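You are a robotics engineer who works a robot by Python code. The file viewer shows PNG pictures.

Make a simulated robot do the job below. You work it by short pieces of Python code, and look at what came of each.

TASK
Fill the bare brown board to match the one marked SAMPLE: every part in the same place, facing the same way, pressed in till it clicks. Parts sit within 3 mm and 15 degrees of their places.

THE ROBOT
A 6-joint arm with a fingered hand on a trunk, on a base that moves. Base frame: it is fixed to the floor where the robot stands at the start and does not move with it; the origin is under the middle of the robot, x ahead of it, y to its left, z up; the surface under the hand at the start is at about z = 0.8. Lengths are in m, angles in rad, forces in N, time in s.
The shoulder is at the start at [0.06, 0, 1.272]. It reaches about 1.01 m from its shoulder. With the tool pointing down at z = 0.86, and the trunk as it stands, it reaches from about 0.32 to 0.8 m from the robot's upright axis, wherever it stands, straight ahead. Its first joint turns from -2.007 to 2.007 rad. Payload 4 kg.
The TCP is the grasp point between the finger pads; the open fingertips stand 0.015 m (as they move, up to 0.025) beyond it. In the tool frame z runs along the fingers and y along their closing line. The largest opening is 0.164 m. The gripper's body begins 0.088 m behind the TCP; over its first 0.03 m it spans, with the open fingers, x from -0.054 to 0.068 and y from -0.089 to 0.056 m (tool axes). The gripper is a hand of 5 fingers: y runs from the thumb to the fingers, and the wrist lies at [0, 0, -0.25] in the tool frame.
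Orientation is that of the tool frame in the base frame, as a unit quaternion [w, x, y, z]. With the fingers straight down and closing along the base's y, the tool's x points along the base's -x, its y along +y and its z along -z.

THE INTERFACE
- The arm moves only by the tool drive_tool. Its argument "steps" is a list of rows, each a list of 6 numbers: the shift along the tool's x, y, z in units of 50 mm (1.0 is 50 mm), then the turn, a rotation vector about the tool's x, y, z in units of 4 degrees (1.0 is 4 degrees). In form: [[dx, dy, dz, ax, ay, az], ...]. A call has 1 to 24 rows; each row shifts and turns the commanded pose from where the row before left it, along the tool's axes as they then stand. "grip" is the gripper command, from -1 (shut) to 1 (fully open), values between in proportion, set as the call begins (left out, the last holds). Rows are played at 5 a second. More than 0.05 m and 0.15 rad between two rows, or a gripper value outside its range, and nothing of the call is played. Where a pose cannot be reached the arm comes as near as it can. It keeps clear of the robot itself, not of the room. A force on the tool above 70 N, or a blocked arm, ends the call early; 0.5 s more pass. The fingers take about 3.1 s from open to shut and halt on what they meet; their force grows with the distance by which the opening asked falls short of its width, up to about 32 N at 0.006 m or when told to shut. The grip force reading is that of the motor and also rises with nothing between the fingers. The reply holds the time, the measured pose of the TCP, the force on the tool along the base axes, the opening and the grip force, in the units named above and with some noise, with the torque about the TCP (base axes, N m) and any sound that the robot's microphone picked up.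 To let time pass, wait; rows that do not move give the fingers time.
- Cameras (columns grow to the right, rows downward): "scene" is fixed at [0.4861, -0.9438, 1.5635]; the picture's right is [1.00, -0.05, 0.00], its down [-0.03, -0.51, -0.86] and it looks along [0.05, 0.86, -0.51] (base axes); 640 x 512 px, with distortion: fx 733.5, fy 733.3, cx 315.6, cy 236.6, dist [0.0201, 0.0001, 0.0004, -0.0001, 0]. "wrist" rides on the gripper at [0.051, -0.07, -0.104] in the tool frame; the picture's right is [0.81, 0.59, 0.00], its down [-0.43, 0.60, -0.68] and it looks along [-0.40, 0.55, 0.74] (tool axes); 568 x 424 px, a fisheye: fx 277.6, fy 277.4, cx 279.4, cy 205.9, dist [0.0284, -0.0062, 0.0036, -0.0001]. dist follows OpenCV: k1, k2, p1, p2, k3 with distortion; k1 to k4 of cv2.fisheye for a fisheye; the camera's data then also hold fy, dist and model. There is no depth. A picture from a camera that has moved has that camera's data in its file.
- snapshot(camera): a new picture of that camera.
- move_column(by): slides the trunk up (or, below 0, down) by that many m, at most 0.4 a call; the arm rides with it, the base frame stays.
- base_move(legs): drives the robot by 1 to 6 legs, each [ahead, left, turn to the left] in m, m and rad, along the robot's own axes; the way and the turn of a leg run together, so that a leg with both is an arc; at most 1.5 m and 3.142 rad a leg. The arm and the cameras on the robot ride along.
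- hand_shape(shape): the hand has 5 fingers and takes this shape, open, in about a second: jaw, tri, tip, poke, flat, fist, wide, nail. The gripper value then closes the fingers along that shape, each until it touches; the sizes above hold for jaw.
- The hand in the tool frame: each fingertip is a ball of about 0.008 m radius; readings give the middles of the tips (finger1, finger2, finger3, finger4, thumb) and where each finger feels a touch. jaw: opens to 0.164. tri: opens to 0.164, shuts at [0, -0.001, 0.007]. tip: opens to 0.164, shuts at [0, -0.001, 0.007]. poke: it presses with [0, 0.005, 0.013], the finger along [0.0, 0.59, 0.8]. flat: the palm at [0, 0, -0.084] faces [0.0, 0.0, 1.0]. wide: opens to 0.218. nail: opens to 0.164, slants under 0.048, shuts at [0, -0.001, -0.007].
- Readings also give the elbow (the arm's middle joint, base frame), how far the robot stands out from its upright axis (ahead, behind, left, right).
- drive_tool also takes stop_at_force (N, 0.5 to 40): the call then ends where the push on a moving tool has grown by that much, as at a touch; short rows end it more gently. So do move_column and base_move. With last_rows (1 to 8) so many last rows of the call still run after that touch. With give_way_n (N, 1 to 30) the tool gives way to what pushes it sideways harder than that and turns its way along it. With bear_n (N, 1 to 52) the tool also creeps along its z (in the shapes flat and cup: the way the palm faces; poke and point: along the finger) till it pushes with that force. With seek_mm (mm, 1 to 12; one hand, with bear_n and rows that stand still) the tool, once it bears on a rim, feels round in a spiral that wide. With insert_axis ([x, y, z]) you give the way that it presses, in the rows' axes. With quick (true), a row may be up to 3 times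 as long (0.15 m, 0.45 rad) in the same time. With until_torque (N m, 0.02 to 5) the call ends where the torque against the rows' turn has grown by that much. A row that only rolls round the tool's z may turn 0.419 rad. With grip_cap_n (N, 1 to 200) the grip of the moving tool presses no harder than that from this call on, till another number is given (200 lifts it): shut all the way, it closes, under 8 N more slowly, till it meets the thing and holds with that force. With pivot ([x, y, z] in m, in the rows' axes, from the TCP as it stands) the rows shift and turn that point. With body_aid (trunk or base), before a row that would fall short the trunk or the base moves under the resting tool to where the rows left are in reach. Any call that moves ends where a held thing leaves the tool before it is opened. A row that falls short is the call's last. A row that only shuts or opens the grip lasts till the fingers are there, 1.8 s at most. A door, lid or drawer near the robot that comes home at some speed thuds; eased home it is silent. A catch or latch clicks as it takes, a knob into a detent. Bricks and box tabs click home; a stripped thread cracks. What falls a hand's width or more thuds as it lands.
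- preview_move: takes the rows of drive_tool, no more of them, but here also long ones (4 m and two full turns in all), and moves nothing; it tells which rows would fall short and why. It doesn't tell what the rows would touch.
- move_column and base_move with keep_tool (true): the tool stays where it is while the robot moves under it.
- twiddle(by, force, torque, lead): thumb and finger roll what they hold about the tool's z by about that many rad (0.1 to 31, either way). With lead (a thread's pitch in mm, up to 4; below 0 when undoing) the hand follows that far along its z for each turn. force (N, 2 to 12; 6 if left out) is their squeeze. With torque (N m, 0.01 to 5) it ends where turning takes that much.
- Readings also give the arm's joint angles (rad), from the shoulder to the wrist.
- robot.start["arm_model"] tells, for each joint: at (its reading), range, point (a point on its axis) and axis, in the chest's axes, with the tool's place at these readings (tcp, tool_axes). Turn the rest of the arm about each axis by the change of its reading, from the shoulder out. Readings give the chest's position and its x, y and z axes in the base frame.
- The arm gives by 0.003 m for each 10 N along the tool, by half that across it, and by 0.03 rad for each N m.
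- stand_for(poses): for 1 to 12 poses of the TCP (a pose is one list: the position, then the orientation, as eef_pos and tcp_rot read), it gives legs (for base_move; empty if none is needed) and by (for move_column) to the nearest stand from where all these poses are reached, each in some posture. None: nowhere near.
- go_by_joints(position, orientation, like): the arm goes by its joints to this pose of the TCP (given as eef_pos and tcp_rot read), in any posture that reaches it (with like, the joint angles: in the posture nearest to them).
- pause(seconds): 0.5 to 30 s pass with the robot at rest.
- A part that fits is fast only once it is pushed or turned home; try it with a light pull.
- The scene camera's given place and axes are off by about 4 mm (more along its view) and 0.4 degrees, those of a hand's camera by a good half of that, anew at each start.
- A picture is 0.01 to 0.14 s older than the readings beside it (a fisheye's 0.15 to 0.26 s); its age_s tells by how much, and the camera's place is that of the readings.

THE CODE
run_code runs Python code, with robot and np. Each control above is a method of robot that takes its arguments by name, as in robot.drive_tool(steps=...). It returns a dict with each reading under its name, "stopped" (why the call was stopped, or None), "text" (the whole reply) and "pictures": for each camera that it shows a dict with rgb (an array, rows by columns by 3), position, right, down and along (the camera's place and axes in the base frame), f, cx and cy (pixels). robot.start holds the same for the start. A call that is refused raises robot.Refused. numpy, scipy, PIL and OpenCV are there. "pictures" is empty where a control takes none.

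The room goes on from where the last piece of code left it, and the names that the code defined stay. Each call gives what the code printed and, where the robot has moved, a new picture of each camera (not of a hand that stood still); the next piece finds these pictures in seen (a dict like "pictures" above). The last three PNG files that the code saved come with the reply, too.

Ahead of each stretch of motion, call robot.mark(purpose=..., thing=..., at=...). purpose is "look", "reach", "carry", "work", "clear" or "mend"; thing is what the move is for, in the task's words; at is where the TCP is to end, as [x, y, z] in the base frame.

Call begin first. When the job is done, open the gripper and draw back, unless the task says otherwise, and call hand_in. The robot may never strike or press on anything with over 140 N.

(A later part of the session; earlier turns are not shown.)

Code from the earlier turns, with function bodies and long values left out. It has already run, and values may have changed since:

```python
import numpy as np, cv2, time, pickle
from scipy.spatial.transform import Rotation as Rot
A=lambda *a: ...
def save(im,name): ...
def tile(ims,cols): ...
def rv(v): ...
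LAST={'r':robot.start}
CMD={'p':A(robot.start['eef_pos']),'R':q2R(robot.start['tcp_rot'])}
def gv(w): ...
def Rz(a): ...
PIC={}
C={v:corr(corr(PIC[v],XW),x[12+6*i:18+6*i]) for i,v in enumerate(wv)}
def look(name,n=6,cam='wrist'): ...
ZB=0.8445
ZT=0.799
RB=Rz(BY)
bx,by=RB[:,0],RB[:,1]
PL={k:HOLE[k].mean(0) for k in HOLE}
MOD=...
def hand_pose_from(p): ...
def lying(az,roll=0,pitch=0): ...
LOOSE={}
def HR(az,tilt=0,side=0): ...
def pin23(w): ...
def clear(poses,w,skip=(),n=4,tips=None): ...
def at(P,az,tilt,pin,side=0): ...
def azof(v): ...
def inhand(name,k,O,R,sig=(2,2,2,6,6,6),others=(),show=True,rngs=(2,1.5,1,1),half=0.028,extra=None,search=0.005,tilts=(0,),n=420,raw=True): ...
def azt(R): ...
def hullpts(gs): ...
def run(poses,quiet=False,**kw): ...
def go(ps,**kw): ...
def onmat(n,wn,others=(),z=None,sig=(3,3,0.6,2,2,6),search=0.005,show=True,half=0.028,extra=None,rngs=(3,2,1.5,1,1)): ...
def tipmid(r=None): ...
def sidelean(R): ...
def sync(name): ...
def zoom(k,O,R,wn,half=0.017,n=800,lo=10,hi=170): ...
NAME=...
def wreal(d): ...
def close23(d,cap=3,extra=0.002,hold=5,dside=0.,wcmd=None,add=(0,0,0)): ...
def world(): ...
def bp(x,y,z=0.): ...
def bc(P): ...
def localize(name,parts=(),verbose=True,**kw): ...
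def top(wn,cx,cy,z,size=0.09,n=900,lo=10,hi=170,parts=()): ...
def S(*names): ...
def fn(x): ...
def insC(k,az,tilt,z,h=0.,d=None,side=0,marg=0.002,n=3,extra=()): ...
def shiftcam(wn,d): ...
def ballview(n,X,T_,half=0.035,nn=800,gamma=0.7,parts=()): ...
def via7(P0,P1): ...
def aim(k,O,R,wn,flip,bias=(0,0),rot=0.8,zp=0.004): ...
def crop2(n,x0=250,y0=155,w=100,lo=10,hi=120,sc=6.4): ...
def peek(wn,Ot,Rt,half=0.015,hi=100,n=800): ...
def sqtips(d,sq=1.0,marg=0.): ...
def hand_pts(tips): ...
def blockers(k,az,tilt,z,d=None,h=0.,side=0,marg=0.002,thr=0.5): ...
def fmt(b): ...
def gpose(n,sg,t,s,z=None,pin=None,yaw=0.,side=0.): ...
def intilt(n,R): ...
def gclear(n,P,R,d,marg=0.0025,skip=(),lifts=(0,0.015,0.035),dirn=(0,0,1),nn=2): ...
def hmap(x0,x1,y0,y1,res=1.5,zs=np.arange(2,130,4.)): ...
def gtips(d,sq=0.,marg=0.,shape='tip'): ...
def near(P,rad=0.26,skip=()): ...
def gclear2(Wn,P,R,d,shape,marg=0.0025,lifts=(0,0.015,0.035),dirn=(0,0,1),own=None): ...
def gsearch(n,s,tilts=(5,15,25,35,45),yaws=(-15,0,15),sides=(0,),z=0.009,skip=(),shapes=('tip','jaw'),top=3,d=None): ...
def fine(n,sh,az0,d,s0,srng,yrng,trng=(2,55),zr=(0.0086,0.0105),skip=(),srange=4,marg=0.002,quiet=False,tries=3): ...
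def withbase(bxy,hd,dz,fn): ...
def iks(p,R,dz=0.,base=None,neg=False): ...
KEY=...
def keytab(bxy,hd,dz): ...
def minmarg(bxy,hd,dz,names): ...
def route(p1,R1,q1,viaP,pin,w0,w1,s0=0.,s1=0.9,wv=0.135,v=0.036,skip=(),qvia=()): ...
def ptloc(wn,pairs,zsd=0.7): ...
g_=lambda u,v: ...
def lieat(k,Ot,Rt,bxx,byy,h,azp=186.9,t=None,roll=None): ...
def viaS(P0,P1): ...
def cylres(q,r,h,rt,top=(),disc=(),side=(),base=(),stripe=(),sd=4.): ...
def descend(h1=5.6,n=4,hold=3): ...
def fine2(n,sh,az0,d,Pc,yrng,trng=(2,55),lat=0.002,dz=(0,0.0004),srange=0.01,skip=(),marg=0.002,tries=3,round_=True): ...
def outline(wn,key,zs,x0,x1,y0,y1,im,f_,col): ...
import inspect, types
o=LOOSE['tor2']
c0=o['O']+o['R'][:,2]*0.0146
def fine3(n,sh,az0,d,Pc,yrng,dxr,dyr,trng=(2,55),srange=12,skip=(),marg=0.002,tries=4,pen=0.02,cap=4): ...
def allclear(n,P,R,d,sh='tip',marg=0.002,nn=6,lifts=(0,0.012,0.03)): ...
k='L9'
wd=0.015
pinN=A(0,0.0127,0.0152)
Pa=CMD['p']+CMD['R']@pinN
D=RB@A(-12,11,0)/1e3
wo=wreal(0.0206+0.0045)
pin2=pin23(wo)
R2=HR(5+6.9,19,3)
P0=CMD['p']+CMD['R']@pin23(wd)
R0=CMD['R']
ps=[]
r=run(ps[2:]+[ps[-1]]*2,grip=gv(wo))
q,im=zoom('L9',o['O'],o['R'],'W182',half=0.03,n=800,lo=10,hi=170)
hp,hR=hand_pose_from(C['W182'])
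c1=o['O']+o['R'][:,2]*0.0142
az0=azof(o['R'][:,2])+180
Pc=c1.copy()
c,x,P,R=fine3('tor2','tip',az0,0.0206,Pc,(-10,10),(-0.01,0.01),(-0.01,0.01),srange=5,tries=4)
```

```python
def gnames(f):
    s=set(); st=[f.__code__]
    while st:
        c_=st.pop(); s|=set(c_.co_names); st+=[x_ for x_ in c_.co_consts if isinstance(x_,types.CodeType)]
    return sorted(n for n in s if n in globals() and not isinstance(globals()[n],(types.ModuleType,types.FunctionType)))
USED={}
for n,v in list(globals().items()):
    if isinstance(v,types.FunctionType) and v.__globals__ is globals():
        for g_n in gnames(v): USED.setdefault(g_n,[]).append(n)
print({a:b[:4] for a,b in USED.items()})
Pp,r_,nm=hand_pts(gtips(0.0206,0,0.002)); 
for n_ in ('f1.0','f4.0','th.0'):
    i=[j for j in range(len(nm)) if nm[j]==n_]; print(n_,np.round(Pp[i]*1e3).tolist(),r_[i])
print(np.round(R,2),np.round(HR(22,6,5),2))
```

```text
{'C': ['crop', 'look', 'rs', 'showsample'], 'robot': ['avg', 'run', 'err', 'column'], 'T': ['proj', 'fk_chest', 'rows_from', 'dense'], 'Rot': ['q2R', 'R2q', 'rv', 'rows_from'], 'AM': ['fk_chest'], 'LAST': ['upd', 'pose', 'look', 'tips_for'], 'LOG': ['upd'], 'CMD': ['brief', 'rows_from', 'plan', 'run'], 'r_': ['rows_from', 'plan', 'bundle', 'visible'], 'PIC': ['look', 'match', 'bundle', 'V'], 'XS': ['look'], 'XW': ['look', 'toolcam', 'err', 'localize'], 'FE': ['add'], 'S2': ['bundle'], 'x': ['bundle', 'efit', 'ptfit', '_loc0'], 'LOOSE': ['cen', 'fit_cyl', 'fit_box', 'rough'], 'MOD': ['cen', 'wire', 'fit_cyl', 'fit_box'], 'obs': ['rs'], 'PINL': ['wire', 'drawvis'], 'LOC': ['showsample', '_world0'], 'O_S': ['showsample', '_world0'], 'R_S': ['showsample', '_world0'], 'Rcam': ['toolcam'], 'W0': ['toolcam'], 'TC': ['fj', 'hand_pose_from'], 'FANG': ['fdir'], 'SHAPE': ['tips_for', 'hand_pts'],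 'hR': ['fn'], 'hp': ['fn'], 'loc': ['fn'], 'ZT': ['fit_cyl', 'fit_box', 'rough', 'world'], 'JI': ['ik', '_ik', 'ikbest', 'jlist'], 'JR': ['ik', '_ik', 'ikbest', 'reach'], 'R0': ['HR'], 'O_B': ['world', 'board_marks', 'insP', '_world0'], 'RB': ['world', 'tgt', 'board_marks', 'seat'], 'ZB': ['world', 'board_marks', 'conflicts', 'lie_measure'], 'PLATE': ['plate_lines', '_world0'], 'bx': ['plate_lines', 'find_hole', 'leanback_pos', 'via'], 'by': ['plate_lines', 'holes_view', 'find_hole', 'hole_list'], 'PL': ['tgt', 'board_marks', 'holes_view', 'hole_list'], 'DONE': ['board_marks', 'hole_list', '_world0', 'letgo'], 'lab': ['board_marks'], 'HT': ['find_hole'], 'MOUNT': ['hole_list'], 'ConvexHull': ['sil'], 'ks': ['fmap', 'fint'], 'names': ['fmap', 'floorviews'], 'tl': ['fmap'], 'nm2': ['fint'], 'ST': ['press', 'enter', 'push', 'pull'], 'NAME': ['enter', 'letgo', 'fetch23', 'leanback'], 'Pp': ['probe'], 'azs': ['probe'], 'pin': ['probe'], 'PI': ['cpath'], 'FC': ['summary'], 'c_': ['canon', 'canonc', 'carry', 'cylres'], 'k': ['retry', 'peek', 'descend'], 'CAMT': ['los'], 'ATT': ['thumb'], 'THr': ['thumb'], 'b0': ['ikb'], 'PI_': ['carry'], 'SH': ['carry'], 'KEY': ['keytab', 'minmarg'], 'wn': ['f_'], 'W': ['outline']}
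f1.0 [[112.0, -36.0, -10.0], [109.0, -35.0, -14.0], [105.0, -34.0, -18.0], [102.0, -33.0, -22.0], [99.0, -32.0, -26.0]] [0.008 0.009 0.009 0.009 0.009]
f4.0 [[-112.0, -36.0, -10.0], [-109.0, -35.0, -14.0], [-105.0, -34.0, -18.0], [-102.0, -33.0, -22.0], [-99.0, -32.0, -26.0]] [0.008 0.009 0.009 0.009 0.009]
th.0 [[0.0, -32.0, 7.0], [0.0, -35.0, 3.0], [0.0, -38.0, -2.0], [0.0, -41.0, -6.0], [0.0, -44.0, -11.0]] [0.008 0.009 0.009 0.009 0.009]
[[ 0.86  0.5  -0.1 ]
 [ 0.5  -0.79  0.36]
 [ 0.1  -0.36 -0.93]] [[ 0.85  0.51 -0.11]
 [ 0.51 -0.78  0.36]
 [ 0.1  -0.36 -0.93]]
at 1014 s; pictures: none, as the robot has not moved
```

```python
R0=np.diag([-1.,1.,-1.]); print(np.abs(HR(11.9,19,3)-R2).max())
_HRsrc=HR
import types
_g=dict(globals()); HR=types.FunctionType(_HRsrc.__code__,{**_g,'R0':np.diag([-1.,1.,-1.])},'HR',_HRsrc.__defaults__)
print(np.abs(HR(11.9,19,3)-R2).max())
PROT={n:globals()[n] for n in ['C','AM','XS','XW','LOOSE','MOD','PINL','LOC','O_S','R_S','Rcam','W0','TC','FANG','SHAPE','ZT','JI','JR','O_B','RB','ZB','PLATE','bx','by','PL','DONE','HT','MOUNT','ST','NAME','PI','CAMT','ATT','THr','PI_','SH','KEY','b0']}
PROT.update({n:v for n,v in globals().items() if isinstance(v,types.FunctionType)})
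def guard():
    bad=[n for n,v in PROT.items() if globals().get(n) is not v and not (isinstance(v,types.FunctionType) and isinstance(globals().get(n),types.FunctionType))]
    for n in bad: globals()[n]=PROT[n]
    if bad: print('restored',bad)
c,x,P,R=fine3('tor2','tip',az0,0.0206,Pc,(-10,10),(-0.01,0.01),(-0.01,0.01),srange=5,tries=4)
print([(float(a),b,c_) for a,b,c_ in allclear('tor2',P,R,0.0206)])
```

```text
0.0
0.0
tor2 tip -> (np.float64(0.4), 'plate', 'f3.1') az 1 yaw -9 tilt 21 side -0 drag 0 0 at [ 127.5 -130.1    9. ]
[(0.4, 'board', 'f1.0'), (0.4, 'plate', 'f3.1'), (0.7, 'sC19', 'f2.2'), (1.3, 'sample', 'f3.1'), (2.7, 'stand', 'f2.1'), (8.0, 'sJ20', 'f2.2')]
at 1014 s; pictures: none, as the robot has not moved
```

```python
guard(); sync('W182'); pin=tipmid(); print(np.round(A(LAST['r']['fingertips'])[[1,2]]*1e3,1))
Rg=HR(2+6.9,20.5,0.5); Pg=c1.copy(); Pg[2]=ZT+0.0092
Pa=CMD['p']+CMD['R']@pin; Ra=CMD['R']; ps=[]
for u,v in ((0.5,0.12),(0.9,0.32),(1,0.58),(1,0.8),(1,0.94),(1,1)):
    R_=Ra@rv(Rot.from_matrix(Ra.T@Rg).as_rotvec()*u); ps.append((Pa+(Pg-Pa)*A(u,u,v)-R_@pin,R_))
print(clear(ps,wo,skip=['tor2','table'],n=5))
robot.mark(purpose='reach',thing=NAME[k],at=list(ps[-1][0])); r=run(ps+[ps[-1]]*2)
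look('W183',8); hp,hR=hand_pose_from(C['W183']); print('hand-cmd',np.round((hp-CMD['p'])*1e3,1))
save(tile([ballview('W183',c1,hp+A(r['fingertips'])[[1,2]]@hR.T,half=0.03,parts=[('L9',o['O'],o['R'])])],1),'a.png')
```

```text
[[ 18.8  26.    7.1]
 [-19.1  27.8   7.7]]
[(-0.3, 'board', 'f1.0', 5), (0.7, 'plate', 'f3.1', 5), (0.8, 'sC19', 'f2.2', 3), (5.5, 'sample', 'f3.1', 5), (8.2, 'stand', 'f2.1', 5)]
t 1016.2 p [0.5723 0.145  0.8263] err [-0.3  0.3  1.7] rot [-0.1 -0.4  0.1] F [0.07, 0.78, 2.02] w 0.0487 gf 0.1   {3: [-35.1, 41.0, -3.5]}
hand-cmd [-0.4  1.4  0.8]
at 1016 s; pictures: scene, wrist, a.png
```

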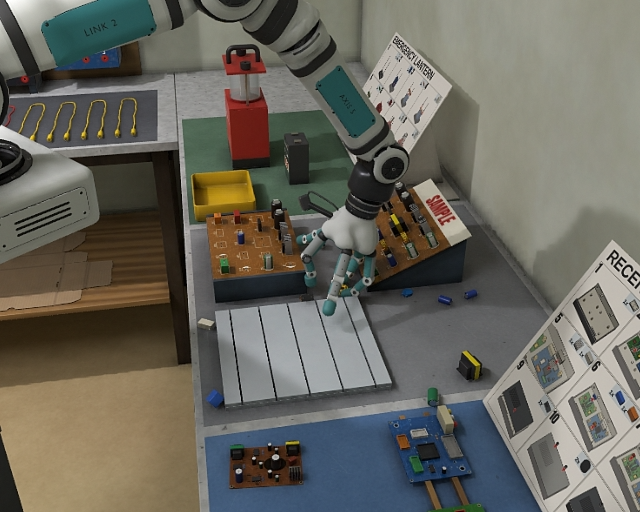

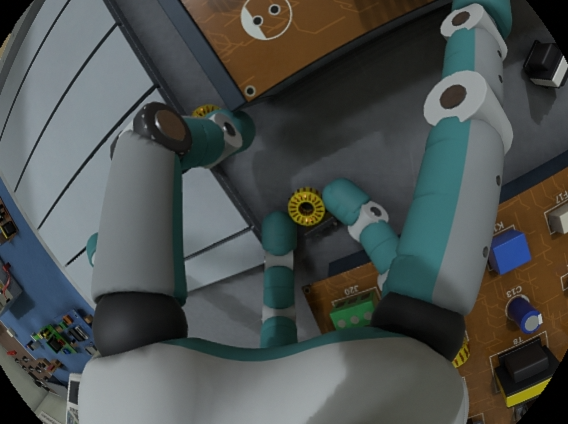

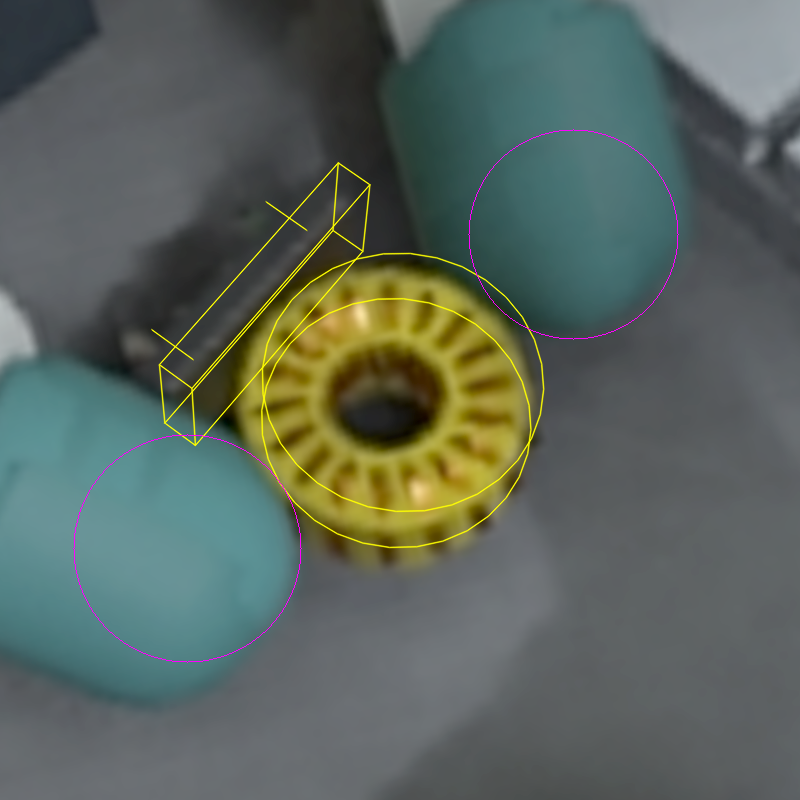

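```python
d=0.0206
robot.mark(purpose='reach',thing=NAME[k],at=list(CMD['p']))
r=close23(d,3.5,extra=0.002,add=A(0,0,-0.0006)); print(r.get('mean force'),r['touch'])
look('W184',8); hp,hR=hand_pose_from(C['W184']); print('hand-cmd',np.round((hp-CMD['p'])*1e3,1),'tips',bc(hp+hR@tipmid()))
ims=onmat('tor2','W184',sig=(2,2,0.4,2,2,6),search=0.003,half=0.025)
Ot,Rt=hR.T@(o['O']-hp),hR.T@o['R']; print('tips in part',np.round((A(r['fingertips'])[[1,2]]-Ot)@Rt*1e3,1).tolist())
```

```text
t 1018.1 p [0.5762 0.1453 0.8238] err [-1.  -0.1  1.6] rot [ 0.1 -0.3  0.1] F [-0.2, -0.2, 0.5] w 0.0323 gf 4.1   {2: [12.3, 18.0, 6.8], 3: [-10.9, 19.0, 5.9]}
  tips [[17.7, 18.5, 5.4], [-17.0, 18.7, 6.7], [0.3, -18.8, 5.5]]
None [None, [0.0123, 0.018, 0.0068], [-0.0109, 0.019, 0.0059], None, None]
hand-cmd [-1.3  0.4  1.3] tips [ 123.6 -129.1   12.4]
tor2 centre [0.5931 0.1496 0.8056] moved [-3.6  0.9  0.1] az -162.8 pitch -4.0 roll -0.4 score 0.65
tips in part [[6.7, 16.9, 11.5], [5.3, -17.4, 16.9]]
at 1021 s; pictures: scene, wrist, a.png
```

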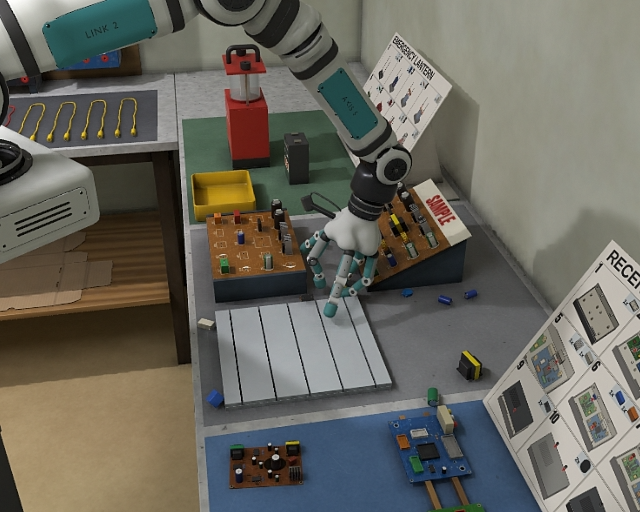

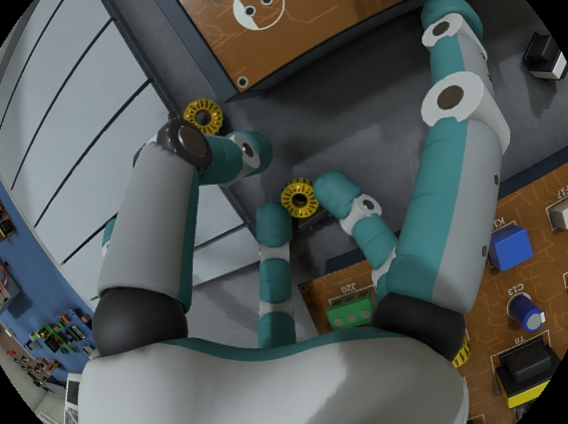

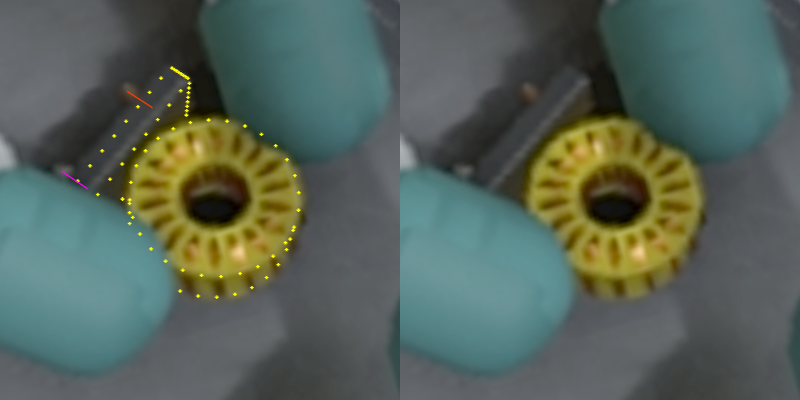

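```python
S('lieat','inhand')
ims=onmat('tor2','W184',sig=(2,2,4,3,3,6),search=0,half=0.025)
Ot,Rt=hR.T@(o['O']-hp),hR.T@o['R']; print('tips in part',np.round((A(r['fingertips'])[[1,2]]-Ot)@Rt*1e3,1).tolist())
```

```text
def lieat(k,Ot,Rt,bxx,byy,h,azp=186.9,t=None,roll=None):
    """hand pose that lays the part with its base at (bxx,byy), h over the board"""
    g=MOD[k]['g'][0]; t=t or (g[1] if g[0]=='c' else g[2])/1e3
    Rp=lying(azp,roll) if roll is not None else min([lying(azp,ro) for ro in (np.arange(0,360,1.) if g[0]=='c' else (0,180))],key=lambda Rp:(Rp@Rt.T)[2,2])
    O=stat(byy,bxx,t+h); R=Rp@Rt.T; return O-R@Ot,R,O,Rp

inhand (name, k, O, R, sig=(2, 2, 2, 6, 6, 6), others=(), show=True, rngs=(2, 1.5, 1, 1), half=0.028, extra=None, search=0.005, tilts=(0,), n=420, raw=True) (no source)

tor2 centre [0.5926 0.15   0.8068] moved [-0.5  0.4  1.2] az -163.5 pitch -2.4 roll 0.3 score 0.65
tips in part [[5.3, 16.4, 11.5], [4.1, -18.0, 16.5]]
at 1021 s; pictures: a.png
```

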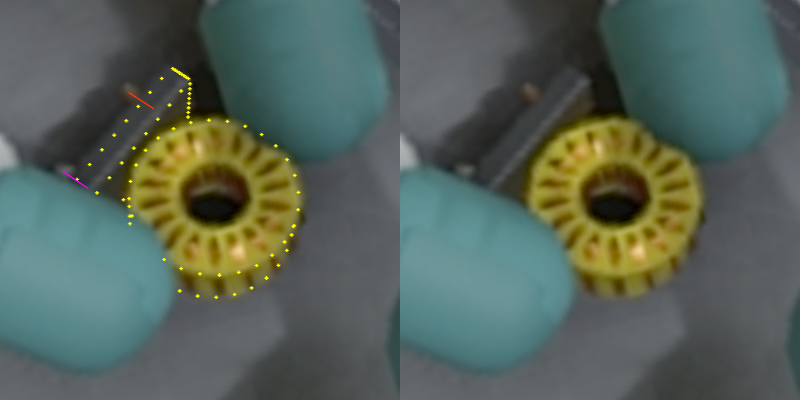

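```python
guard(); sync('W184'); held=LOOSE.pop('tor2'); pin=tipmid()
HP=0.0155; tH=0.0044
p1,R1,O1,Rp1=lieat(k,Ot,Rt,-79.1+14.2,93.2,HP+0.009,t=tH); q1,m=iks(p1,R1); print(np.round(azt(R1),1),sidelean(R1),np.round(q1,2),m)
P0=CMD['p']+CMD['R']@pin; P1=p1+R1@pin
ps=route(p1,R1,q1,[(0.12,P0+A(0,0,0.03)-bx*0.003),(0.3,bp(100,-115,92)),(0.5,bp(35,-45,112)),(0.72,bp(-40,45,102)),(0.9,P1+A(0,0,0.010))],pin,0.032,0.032,s0=0.1,s1=0.9,v=0.032)
H=np.r_[hullpts(MOD[k]['g']),[[0,s*MOD[k]['pitch']/2e3,-0.004] for s in (-1,1)]]@Rt.T+Ot; Wd=world()
print(sorted((round(float(min(f(pp_+H@RR.T).min() for pp_,RR in ps[1:])*1e3),1),kk) for kk,f in Wd.items())[:4])
print([bc(p_+R_@pin).tolist() for p_,R_ in ps])
```

```text
[-0.8 22.6] -0.18102058935618842 [-0.12  0.96  0.    1.64  0.43  0.83  0.59] 0.5837905865207483
14 rows every row is in reach [(3.7, 'board', 'f1.0', 0), (5.9, 'sC19', 'f2.2', 0), (8.1, 'bJ16', 'f2.n', 13), (12.4, 'plate', 'f3.0', 0)]
[(9.1, 'bJ16'), (19.0, 'bC11'), (23.4, 'board'), (26.1, 'bQ4')]
[[123.0, -129.3, 23.6], [119.5, -128.7, 48.6], [110.1, -122.5, 77.0], [92.8, -108.6, 96.9], [72.5, -87.3, 105.4], [52.2, -64.5, 110.4], [31.8, -41.4, 112.0], [11.7, -17.9, 110.6], [-7.9, 5.9, 108.0], [-27.4, 29.7, 104.6], [-46.8, 53.3, 100.6], [-66.1, 76.8, 96.0], [-78.9, 92.4, 88.9], [-78.9, 92.4, 79.1]]
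at 1023 s; pictures: scene, wrist
```

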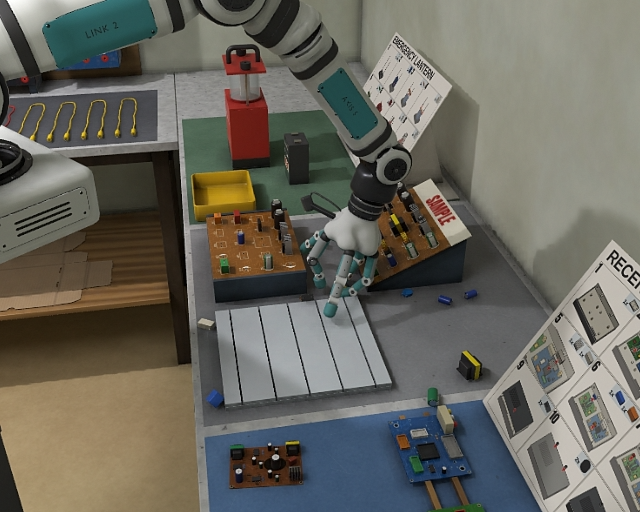

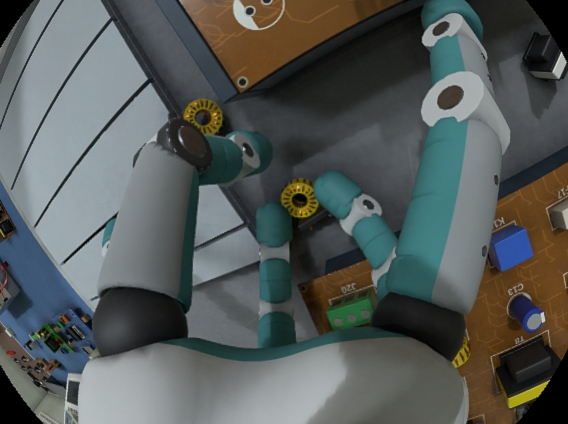

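```python
robot.mark(purpose='carry',thing=NAME[k],at=list(p1)); r=go(ps+[ps[-1]])
look('W185',6); hp,hR=hand_pose_from(C['W185']); print(localize('W185',[(k,hp+hR@Ot,hR@Rt)])); hp,hR=hand_pose_from(C['W185']); print('hand-cmd',np.round((hp-CMD['p'])*1e3,1))
O,R,Ot2,Rt2=inhand('W185',k,hp+hR@Ot,hR@Rt,sig=(2,2,1.5,5,5,5),search=0.003)
print('centre',bc(O+R[:,2]*0.0142),'az',azof(R[:,2])-6.9,'pitch %.1f roll %.1f'%(np.degrees(np.arcsin(R[2,2])),np.degrees(np.arcsin(R[2,1]))),'tips in part',np.round((A(r['fingertips'])[[1,2]]-Ot2)@Rt2*1e3,1).tolist())
```

```text
t 1026.6 p [0.3485 0.3429 0.8908] err [ 0.  -1.2 -0. ] rot [ 0.1 -0.2  0.1] F [0.0, 0.3, -0.3] w 0.0323 gf 3.0   {2: [12.4, 17.9, 7.3], 3: [-10.5, 18.4, 6.0]}
  q [-0.122, 0.958, 0.0, 1.653, 0.426, 0.822, 0.581]
localize n 4 ['K18', 'L6', 'V12'] shift mm [ 0.59  0.29 -0.27] rot mrad [ 0.4 -4.9 -1.9] px med 0.07 max 0.15 
True
hand-cmd [ 0.7  0.2 -1.7]
fit [-0.1   0.62  0.55  0.59 -1.67 -0.97] sd [0.27 0.37 0.87 0.98 1.77 2.05] n [65]
 score 0.46 base [0.3777 0.3475 0.8727] axis [-0.9904 -0.1338 -0.0297] yaz 97.7 | tool: base [ 3.5 32.7  4.1] axis [-0.1438 -0.9014  0.4079]
centre [-78.4  93.8  73.3] az -179.20527699592253 pitch -1.7 roll 0.9 tips in part [[4.3, 16.1, 11.3], [3.9, -18.3, 16.6]]
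at 1028 s; pictures: scene, wrist, a.png
```

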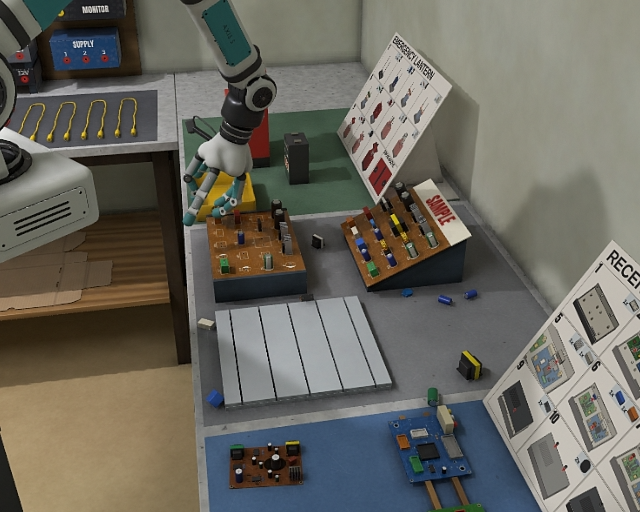

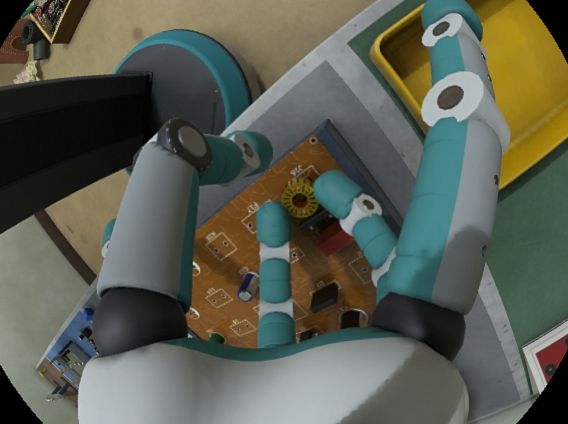

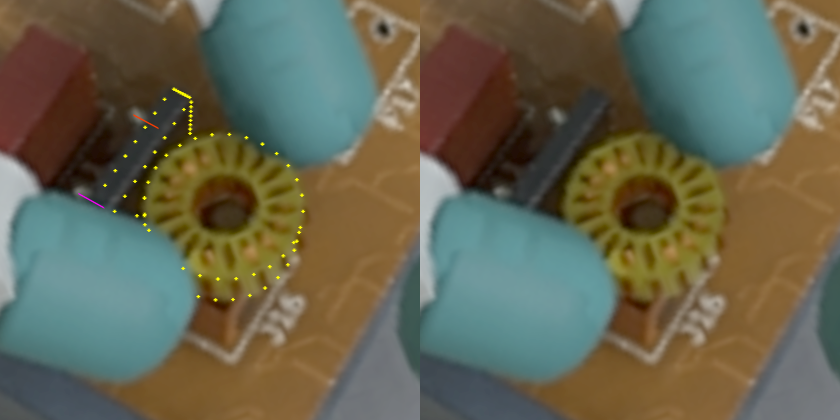

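```python
guard(); sync('W185'); Ot,Rt=Ot2,Rt2
wo=wreal(d+0.007); p0=CMD['p'].copy(); Rc=CMD['R']; ds=RB@A(-0.9,-0.6,0)/1e3
ps=[(p0+ds*min(1,s_*1.4)-A(0,0,0.0076*s_),Rc) for s_ in (0.45,0.8,1)]
robot.mark(purpose='carry',thing=NAME[k],at=list(ps[-1][0])); r=run(ps+[ps[-1]]*3); Fz=r['mean force'][2]
if Fz<0.3:
    p0=CMD['p']-A(0,0,0.0009); r=run([(p0,Rc)]*3); Fz=r['mean force'][2]
print(Fz)
```

```text
t 1030.1 p [0.3488 0.3422 0.8832] err [ 0.5 -1.4  1.7] rot [ 0.1 -0.4  0.1] F [0.15, -0.32, 2.27] w 0.0323 gf 3.4   {2: [11.9, 17.7, 6.3], 3: [-11.5, 18.4, 5.9]}
2.27
at 1030 s; pictures: scene, wrist
```

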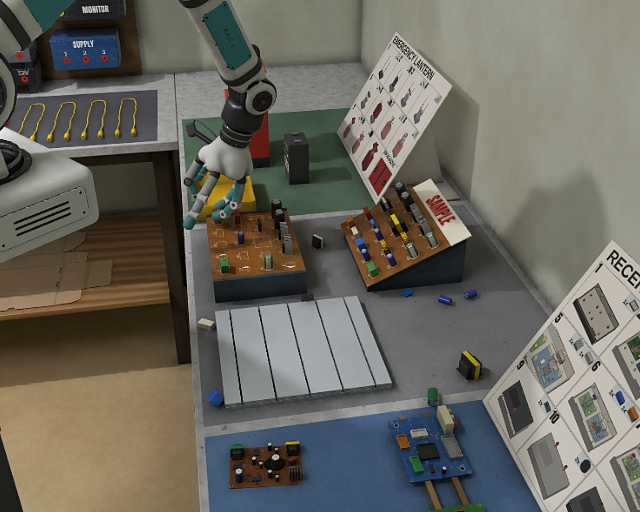

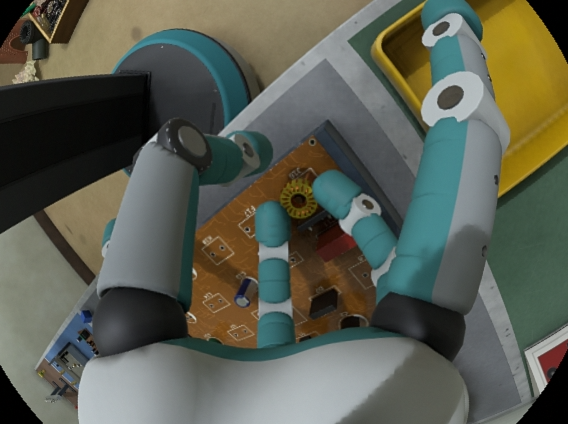

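```python
p0=CMD['p'].copy(); Rc=CMD['R']; dd=-Rc[:,1]*(pin23(wo)[1]-tipmid()[1])
ps=[(p0+dd*s_+A(0,0,h_/1e3),Rc) for s_,h_ in ((0.15,0.8),(0.5,1.2),(0.88,1.5),(1,2.5))]
robot.mark(purpose='clear',thing=NAME[k],at=list(ps[-1][0])); r=run(ps+[ps[-1]],grip=gv(wo))
look('W186',10); Os=O+ds; Os[2]=ZB+HP+0.0045
print(localize('W186',[(k,Os,R)])); hp,hR=hand_pose_from(C['W186']); print('hand-cmd',np.round((hp-CMD['p'])*1e3,1)); sync('W186')
LOOSE['st']=dict(k=k,O=Os,R=lying(azof(R[:,2]),0) if (lying(azof(R[:,2]),0)[:,0]@R[:,0])>0 else lying(azof(R[:,2]),180))
onmat('st','W186',sig=(2,2,0.5,1.5,1.5,5),search=0.003,half=0.024); st=LOOSE.pop('st'); Os,Rs=st['O'],st['R']
print('centre',bc(Os+Rs[:,2]*0.0142),'az',azof(Rs[:,2])-6.9,'tips',bc(hp+hR@tipmid()))
```

```text
t 1031.7 p [0.338  0.3412 0.8876] err [-0.6 -2.5 -0.5] rot [ 0.1 -0.2  0.1] F [1.1, 0.6, -0.4] w 0.0542 gf 0.1   
localize n 4 ['K18', 'L6', 'V12'] shift mm [ 1.22  0.82 -1.93] rot mrad [ 0.2  1.9 -0.7] px med 0.15 max 0.27 
True
hand-cmd [ 1.2 -0.2 -0.6]
st centre [0.3665 0.3438 0.8646] moved [ 1.8 -1.4  0.1] az -167.9 pitch 0.2 roll -0.9 score 0.52
centre [-77.7  91.4  65.6] az -174.83907000908246 tips [-78.1  91.2  71.7]
at 1032 s; pictures: scene, wrist, a.png
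```

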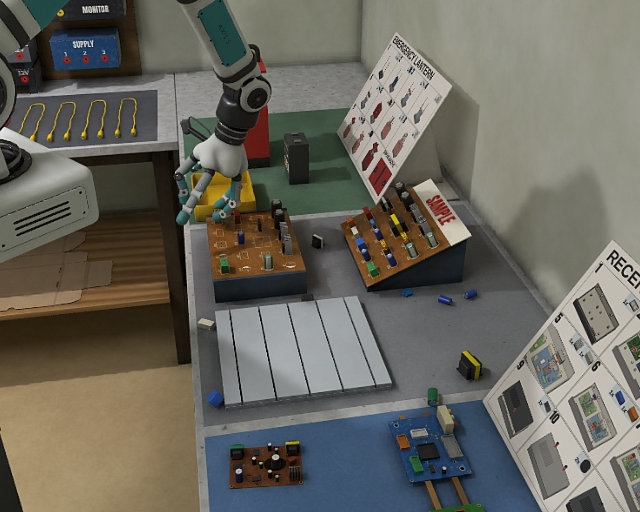

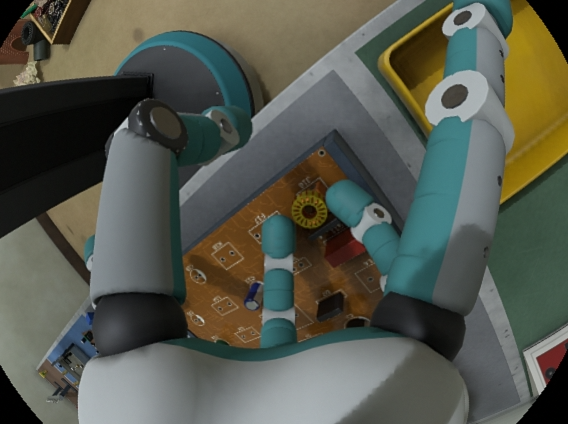

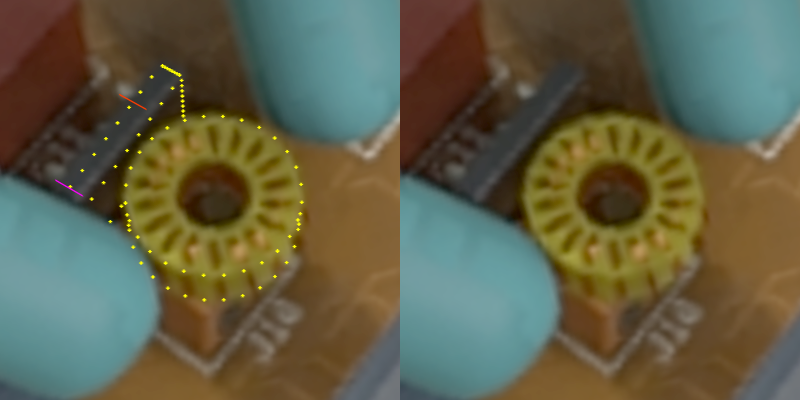

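```python
guard(); LOOSE['st']=dict(k=k,O=Os,R=Rs); azs=azof(Rs[:,2])+180; Pp=Os+Rs[:,2]*0.0142
for t in (-48,-52,-55,-58):
    for w_,nmn in ((wo,'open'),):
        pb,Rb=at(Pp,azs,t,pin23(w_)); qb,mb=iks(pb,Rb,neg=True); print(t,np.round(qb,2),round(mb,2),clear([(pb,Rb)],w_,skip=['st'],n=3), allclear('st',Pp,Rb,d,nn=2,lifts=(0,)))
LOOSE.pop('st')
for t in (30,33,36,39,42): print(t,insC('L9',187,t,0.0142),iks(*at(PL['L9']+A(0,0,0.0142),186.9,t,pin23(0.032)),neg=True)[1])
```

```text
-48 [-0.64  1.06  0.    2.01  1.28 -0.82 -0.09] 0.56 [(3.1, 'bJ16', 'f2.0', 0), (3.5, 'bin', 'f1.0', 0), (11.0, 'table', 'th.0', 0)] [(np.float64(-14.4), 'bin', 'f1.0'), (np.float64(-1.9), 'board', 'th.0')]
-52 [-0.67  1.1   0.    1.99  1.28 -0.89 -0.06] 0.52 [(0.9, 'bin', 'f1.0', 0), (3.1, 'bJ16', 'f2.0', 0), (7.3, 'table', 'th.1', 0)] [(np.float64(-16.4), 'bin', 'f1.0'), (np.float64(-4.0), 'board', 'th.0')]
-55 [-0.69  1.14  0.    1.97  1.28 -0.95 -0.04] 0.46 [(-1.3, 'bin', 'f1.0', 0), (3.1, 'bJ16', 'f2.0', 0), (4.3, 'table', 'th.1', 0)] [(np.float64(-16.6), 'bin', 'f1.0'), (np.float64(-5.7), 'board', 'th.0')]
-58 [-0.7   1.17  0.    1.95  1.29 -1.01 -0.02] 0.41 [(-3.6, 'bin', 'f1.0', 0), (1.4, 'table', 'th.1', 0), (2.6, 'board', 'th.n', 0)] [(np.float64(-16.8), 'bin', 'f1.0'), (np.float64(-7.6), 'board', 'th.n')]
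30 [[(-2.4, 'Q4', 'th.n'), (1.6, 'C2', 'f4.0'), (4.8, 'C10', 'f2.0')], [(3.0, 'C10', 'f2.0'), (5.6, 'board', 'f2.n'), (6.0, 'Q4', 'th.0')]] 0.07184329509695608
33 [[(-0.5, 'Q4', 'th.0'), (3.8, 'C2', 'f4.0'), (4.9, 'C10', 'f2.0')], [(3.1, 'C10', 'f2.0'), (5.7, 'board', 'f2.n'), (8.4, 'Q4', 'th.0')]] 0.007006999500811517
36 [[(1.5, 'Q4', 'th.0'), (4.9, 'C10', 'f2.0'), (5.9, 'board', 'f2.n')], [(3.2, 'C10', 'f2.0'), (5.9, 'board', 'f2.n'), (8.8, 'C13', 'f3.1')]] -0.04416050746228706
39 [[(3.5, 'Q4', 'th.0'), (5.0, 'C10', 'f2.0'), (6.1, 'board', 'f2.n')], [(3.3, 'C10', 'f2.0'), (6.1, 'board', 'f2.n'), (7.4, 'C13', 'f3.1')]] -0.08616099403533717
42 [[(5.1, 'C10', 'f2.0'), (5.5, 'Q4', 'th.0'), (6.2, 'board', 'f2.0')], [(3.4, 'C10', 'f2.0'), (6.0, 'C13', 'f3.1'), (6.2, 'board', 'f2.0')]] -0.12175160462258106
at 1032 s; pictures: none, as the robot has not moved
```

```python
for n_ in PIC:
    if n_[0]=='W' and n_[1:].isdigit() and int(n_[1:])>150 and 'tips' in PIC[n_]:
        p_,R_=PIC[n_]['tcp'],PIC[n_]['R']; T_=PIC[n_]['tips']; P_=bc(p_+R_@T_[[1,2]].mean(0))
        if R_[2,1]>0.5: print(n_,np.round(azt(R_)),'pinch',P_,'f1',bc(p_+R_@T_[0]),'th',bc(p_+R_@T_[4]),np.round(T_[0]*1e3))
for t in (30,36,40):
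  for dz in (-0.1,0,0.1,0.17):
    for ng in (True,False):
        q_,m_=iks(*at(PL['L9']+A(0,0,0.0142),186.9,t,pin23(0.032)),dz=dz,neg=ng); print(t,dz,ng,np.round(q_,2) if q_ is not None else None,round(m_,2))
print(KEY.keys() if hasattr(KEY,'keys') else KEY); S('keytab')
Wd=world(); g=np.array([[x_,190,20] for x_ in range(-160,-90,10)]); print([(x_[0],round(float(Wd['bin'](bp(*x_)[None])[0])*1e3)) for x_ in g], Wd['bin'](bp(-80,220,80)[None]))
```

```text
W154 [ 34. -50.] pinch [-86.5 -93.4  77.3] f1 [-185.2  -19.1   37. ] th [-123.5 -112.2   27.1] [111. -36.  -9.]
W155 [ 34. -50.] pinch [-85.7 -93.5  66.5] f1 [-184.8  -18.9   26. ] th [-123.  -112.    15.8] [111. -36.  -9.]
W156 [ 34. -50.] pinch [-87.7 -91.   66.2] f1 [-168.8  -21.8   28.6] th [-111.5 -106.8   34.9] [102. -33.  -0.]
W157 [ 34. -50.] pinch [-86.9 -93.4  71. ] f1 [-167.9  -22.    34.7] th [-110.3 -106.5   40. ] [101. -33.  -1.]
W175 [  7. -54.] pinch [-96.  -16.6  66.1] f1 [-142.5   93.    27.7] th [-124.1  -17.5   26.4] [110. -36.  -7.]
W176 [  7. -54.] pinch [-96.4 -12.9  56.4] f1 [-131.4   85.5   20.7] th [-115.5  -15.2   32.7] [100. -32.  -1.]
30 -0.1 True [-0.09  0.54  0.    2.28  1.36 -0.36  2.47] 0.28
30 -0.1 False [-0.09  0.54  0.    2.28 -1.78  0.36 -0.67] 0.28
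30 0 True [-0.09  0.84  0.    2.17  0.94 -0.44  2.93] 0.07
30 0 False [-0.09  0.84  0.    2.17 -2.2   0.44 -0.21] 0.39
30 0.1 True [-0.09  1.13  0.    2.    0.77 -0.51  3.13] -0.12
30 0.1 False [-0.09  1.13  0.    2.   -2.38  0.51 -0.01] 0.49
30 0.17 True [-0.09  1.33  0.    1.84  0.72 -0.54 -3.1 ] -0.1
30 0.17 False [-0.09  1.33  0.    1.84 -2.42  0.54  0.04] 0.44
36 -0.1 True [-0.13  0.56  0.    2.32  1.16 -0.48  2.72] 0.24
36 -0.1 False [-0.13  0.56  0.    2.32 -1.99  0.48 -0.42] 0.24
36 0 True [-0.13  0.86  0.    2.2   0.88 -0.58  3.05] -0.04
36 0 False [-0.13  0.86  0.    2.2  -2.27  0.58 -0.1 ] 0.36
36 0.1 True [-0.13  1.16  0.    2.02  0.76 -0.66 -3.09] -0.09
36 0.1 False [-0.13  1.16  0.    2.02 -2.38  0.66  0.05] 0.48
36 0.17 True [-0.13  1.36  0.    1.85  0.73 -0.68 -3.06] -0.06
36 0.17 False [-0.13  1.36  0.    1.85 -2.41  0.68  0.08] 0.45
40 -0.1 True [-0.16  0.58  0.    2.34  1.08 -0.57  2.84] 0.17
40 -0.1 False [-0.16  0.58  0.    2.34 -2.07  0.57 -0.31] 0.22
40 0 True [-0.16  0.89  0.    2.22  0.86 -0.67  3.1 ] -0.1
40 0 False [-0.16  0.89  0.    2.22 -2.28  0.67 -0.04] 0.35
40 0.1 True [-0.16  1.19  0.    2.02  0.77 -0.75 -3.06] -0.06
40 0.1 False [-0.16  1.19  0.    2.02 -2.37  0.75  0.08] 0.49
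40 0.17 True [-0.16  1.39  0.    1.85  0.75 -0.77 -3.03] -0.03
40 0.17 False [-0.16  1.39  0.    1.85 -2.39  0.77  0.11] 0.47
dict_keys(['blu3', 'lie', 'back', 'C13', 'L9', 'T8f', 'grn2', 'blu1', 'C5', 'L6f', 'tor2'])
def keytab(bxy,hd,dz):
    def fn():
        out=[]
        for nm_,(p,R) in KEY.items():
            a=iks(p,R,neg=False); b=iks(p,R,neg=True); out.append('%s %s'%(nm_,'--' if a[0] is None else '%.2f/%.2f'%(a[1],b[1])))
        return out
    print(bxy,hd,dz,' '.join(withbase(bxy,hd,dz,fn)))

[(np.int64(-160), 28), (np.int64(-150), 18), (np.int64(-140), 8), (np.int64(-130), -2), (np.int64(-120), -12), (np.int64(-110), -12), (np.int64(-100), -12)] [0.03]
at 1032 s; pictures: none, as the robot has not moved
```

```python
ims=[top('W186',-110,185,z_,size=0.12,n=600,lo=10,hi=220) for z_ in (50,)]+[top('W185',-110,185,50,size=0.12,n=600,lo=10,hi=220),top('S100',-110,185,50,size=0.12,n=600,lo=10,hi=220)]
ims+=[top('W186',-110,185,35,size=0.12,n=600,lo=10,hi=220),top('W180',-110,185,35,size=0.12,n=600,lo=10,hi=220),top('S100',-110,185,35,size=0.12,n=600,lo=10,hi=220)]
save(tile(ims,3),'a.png')
```

```text
at 1032 s; pictures: a.png
```

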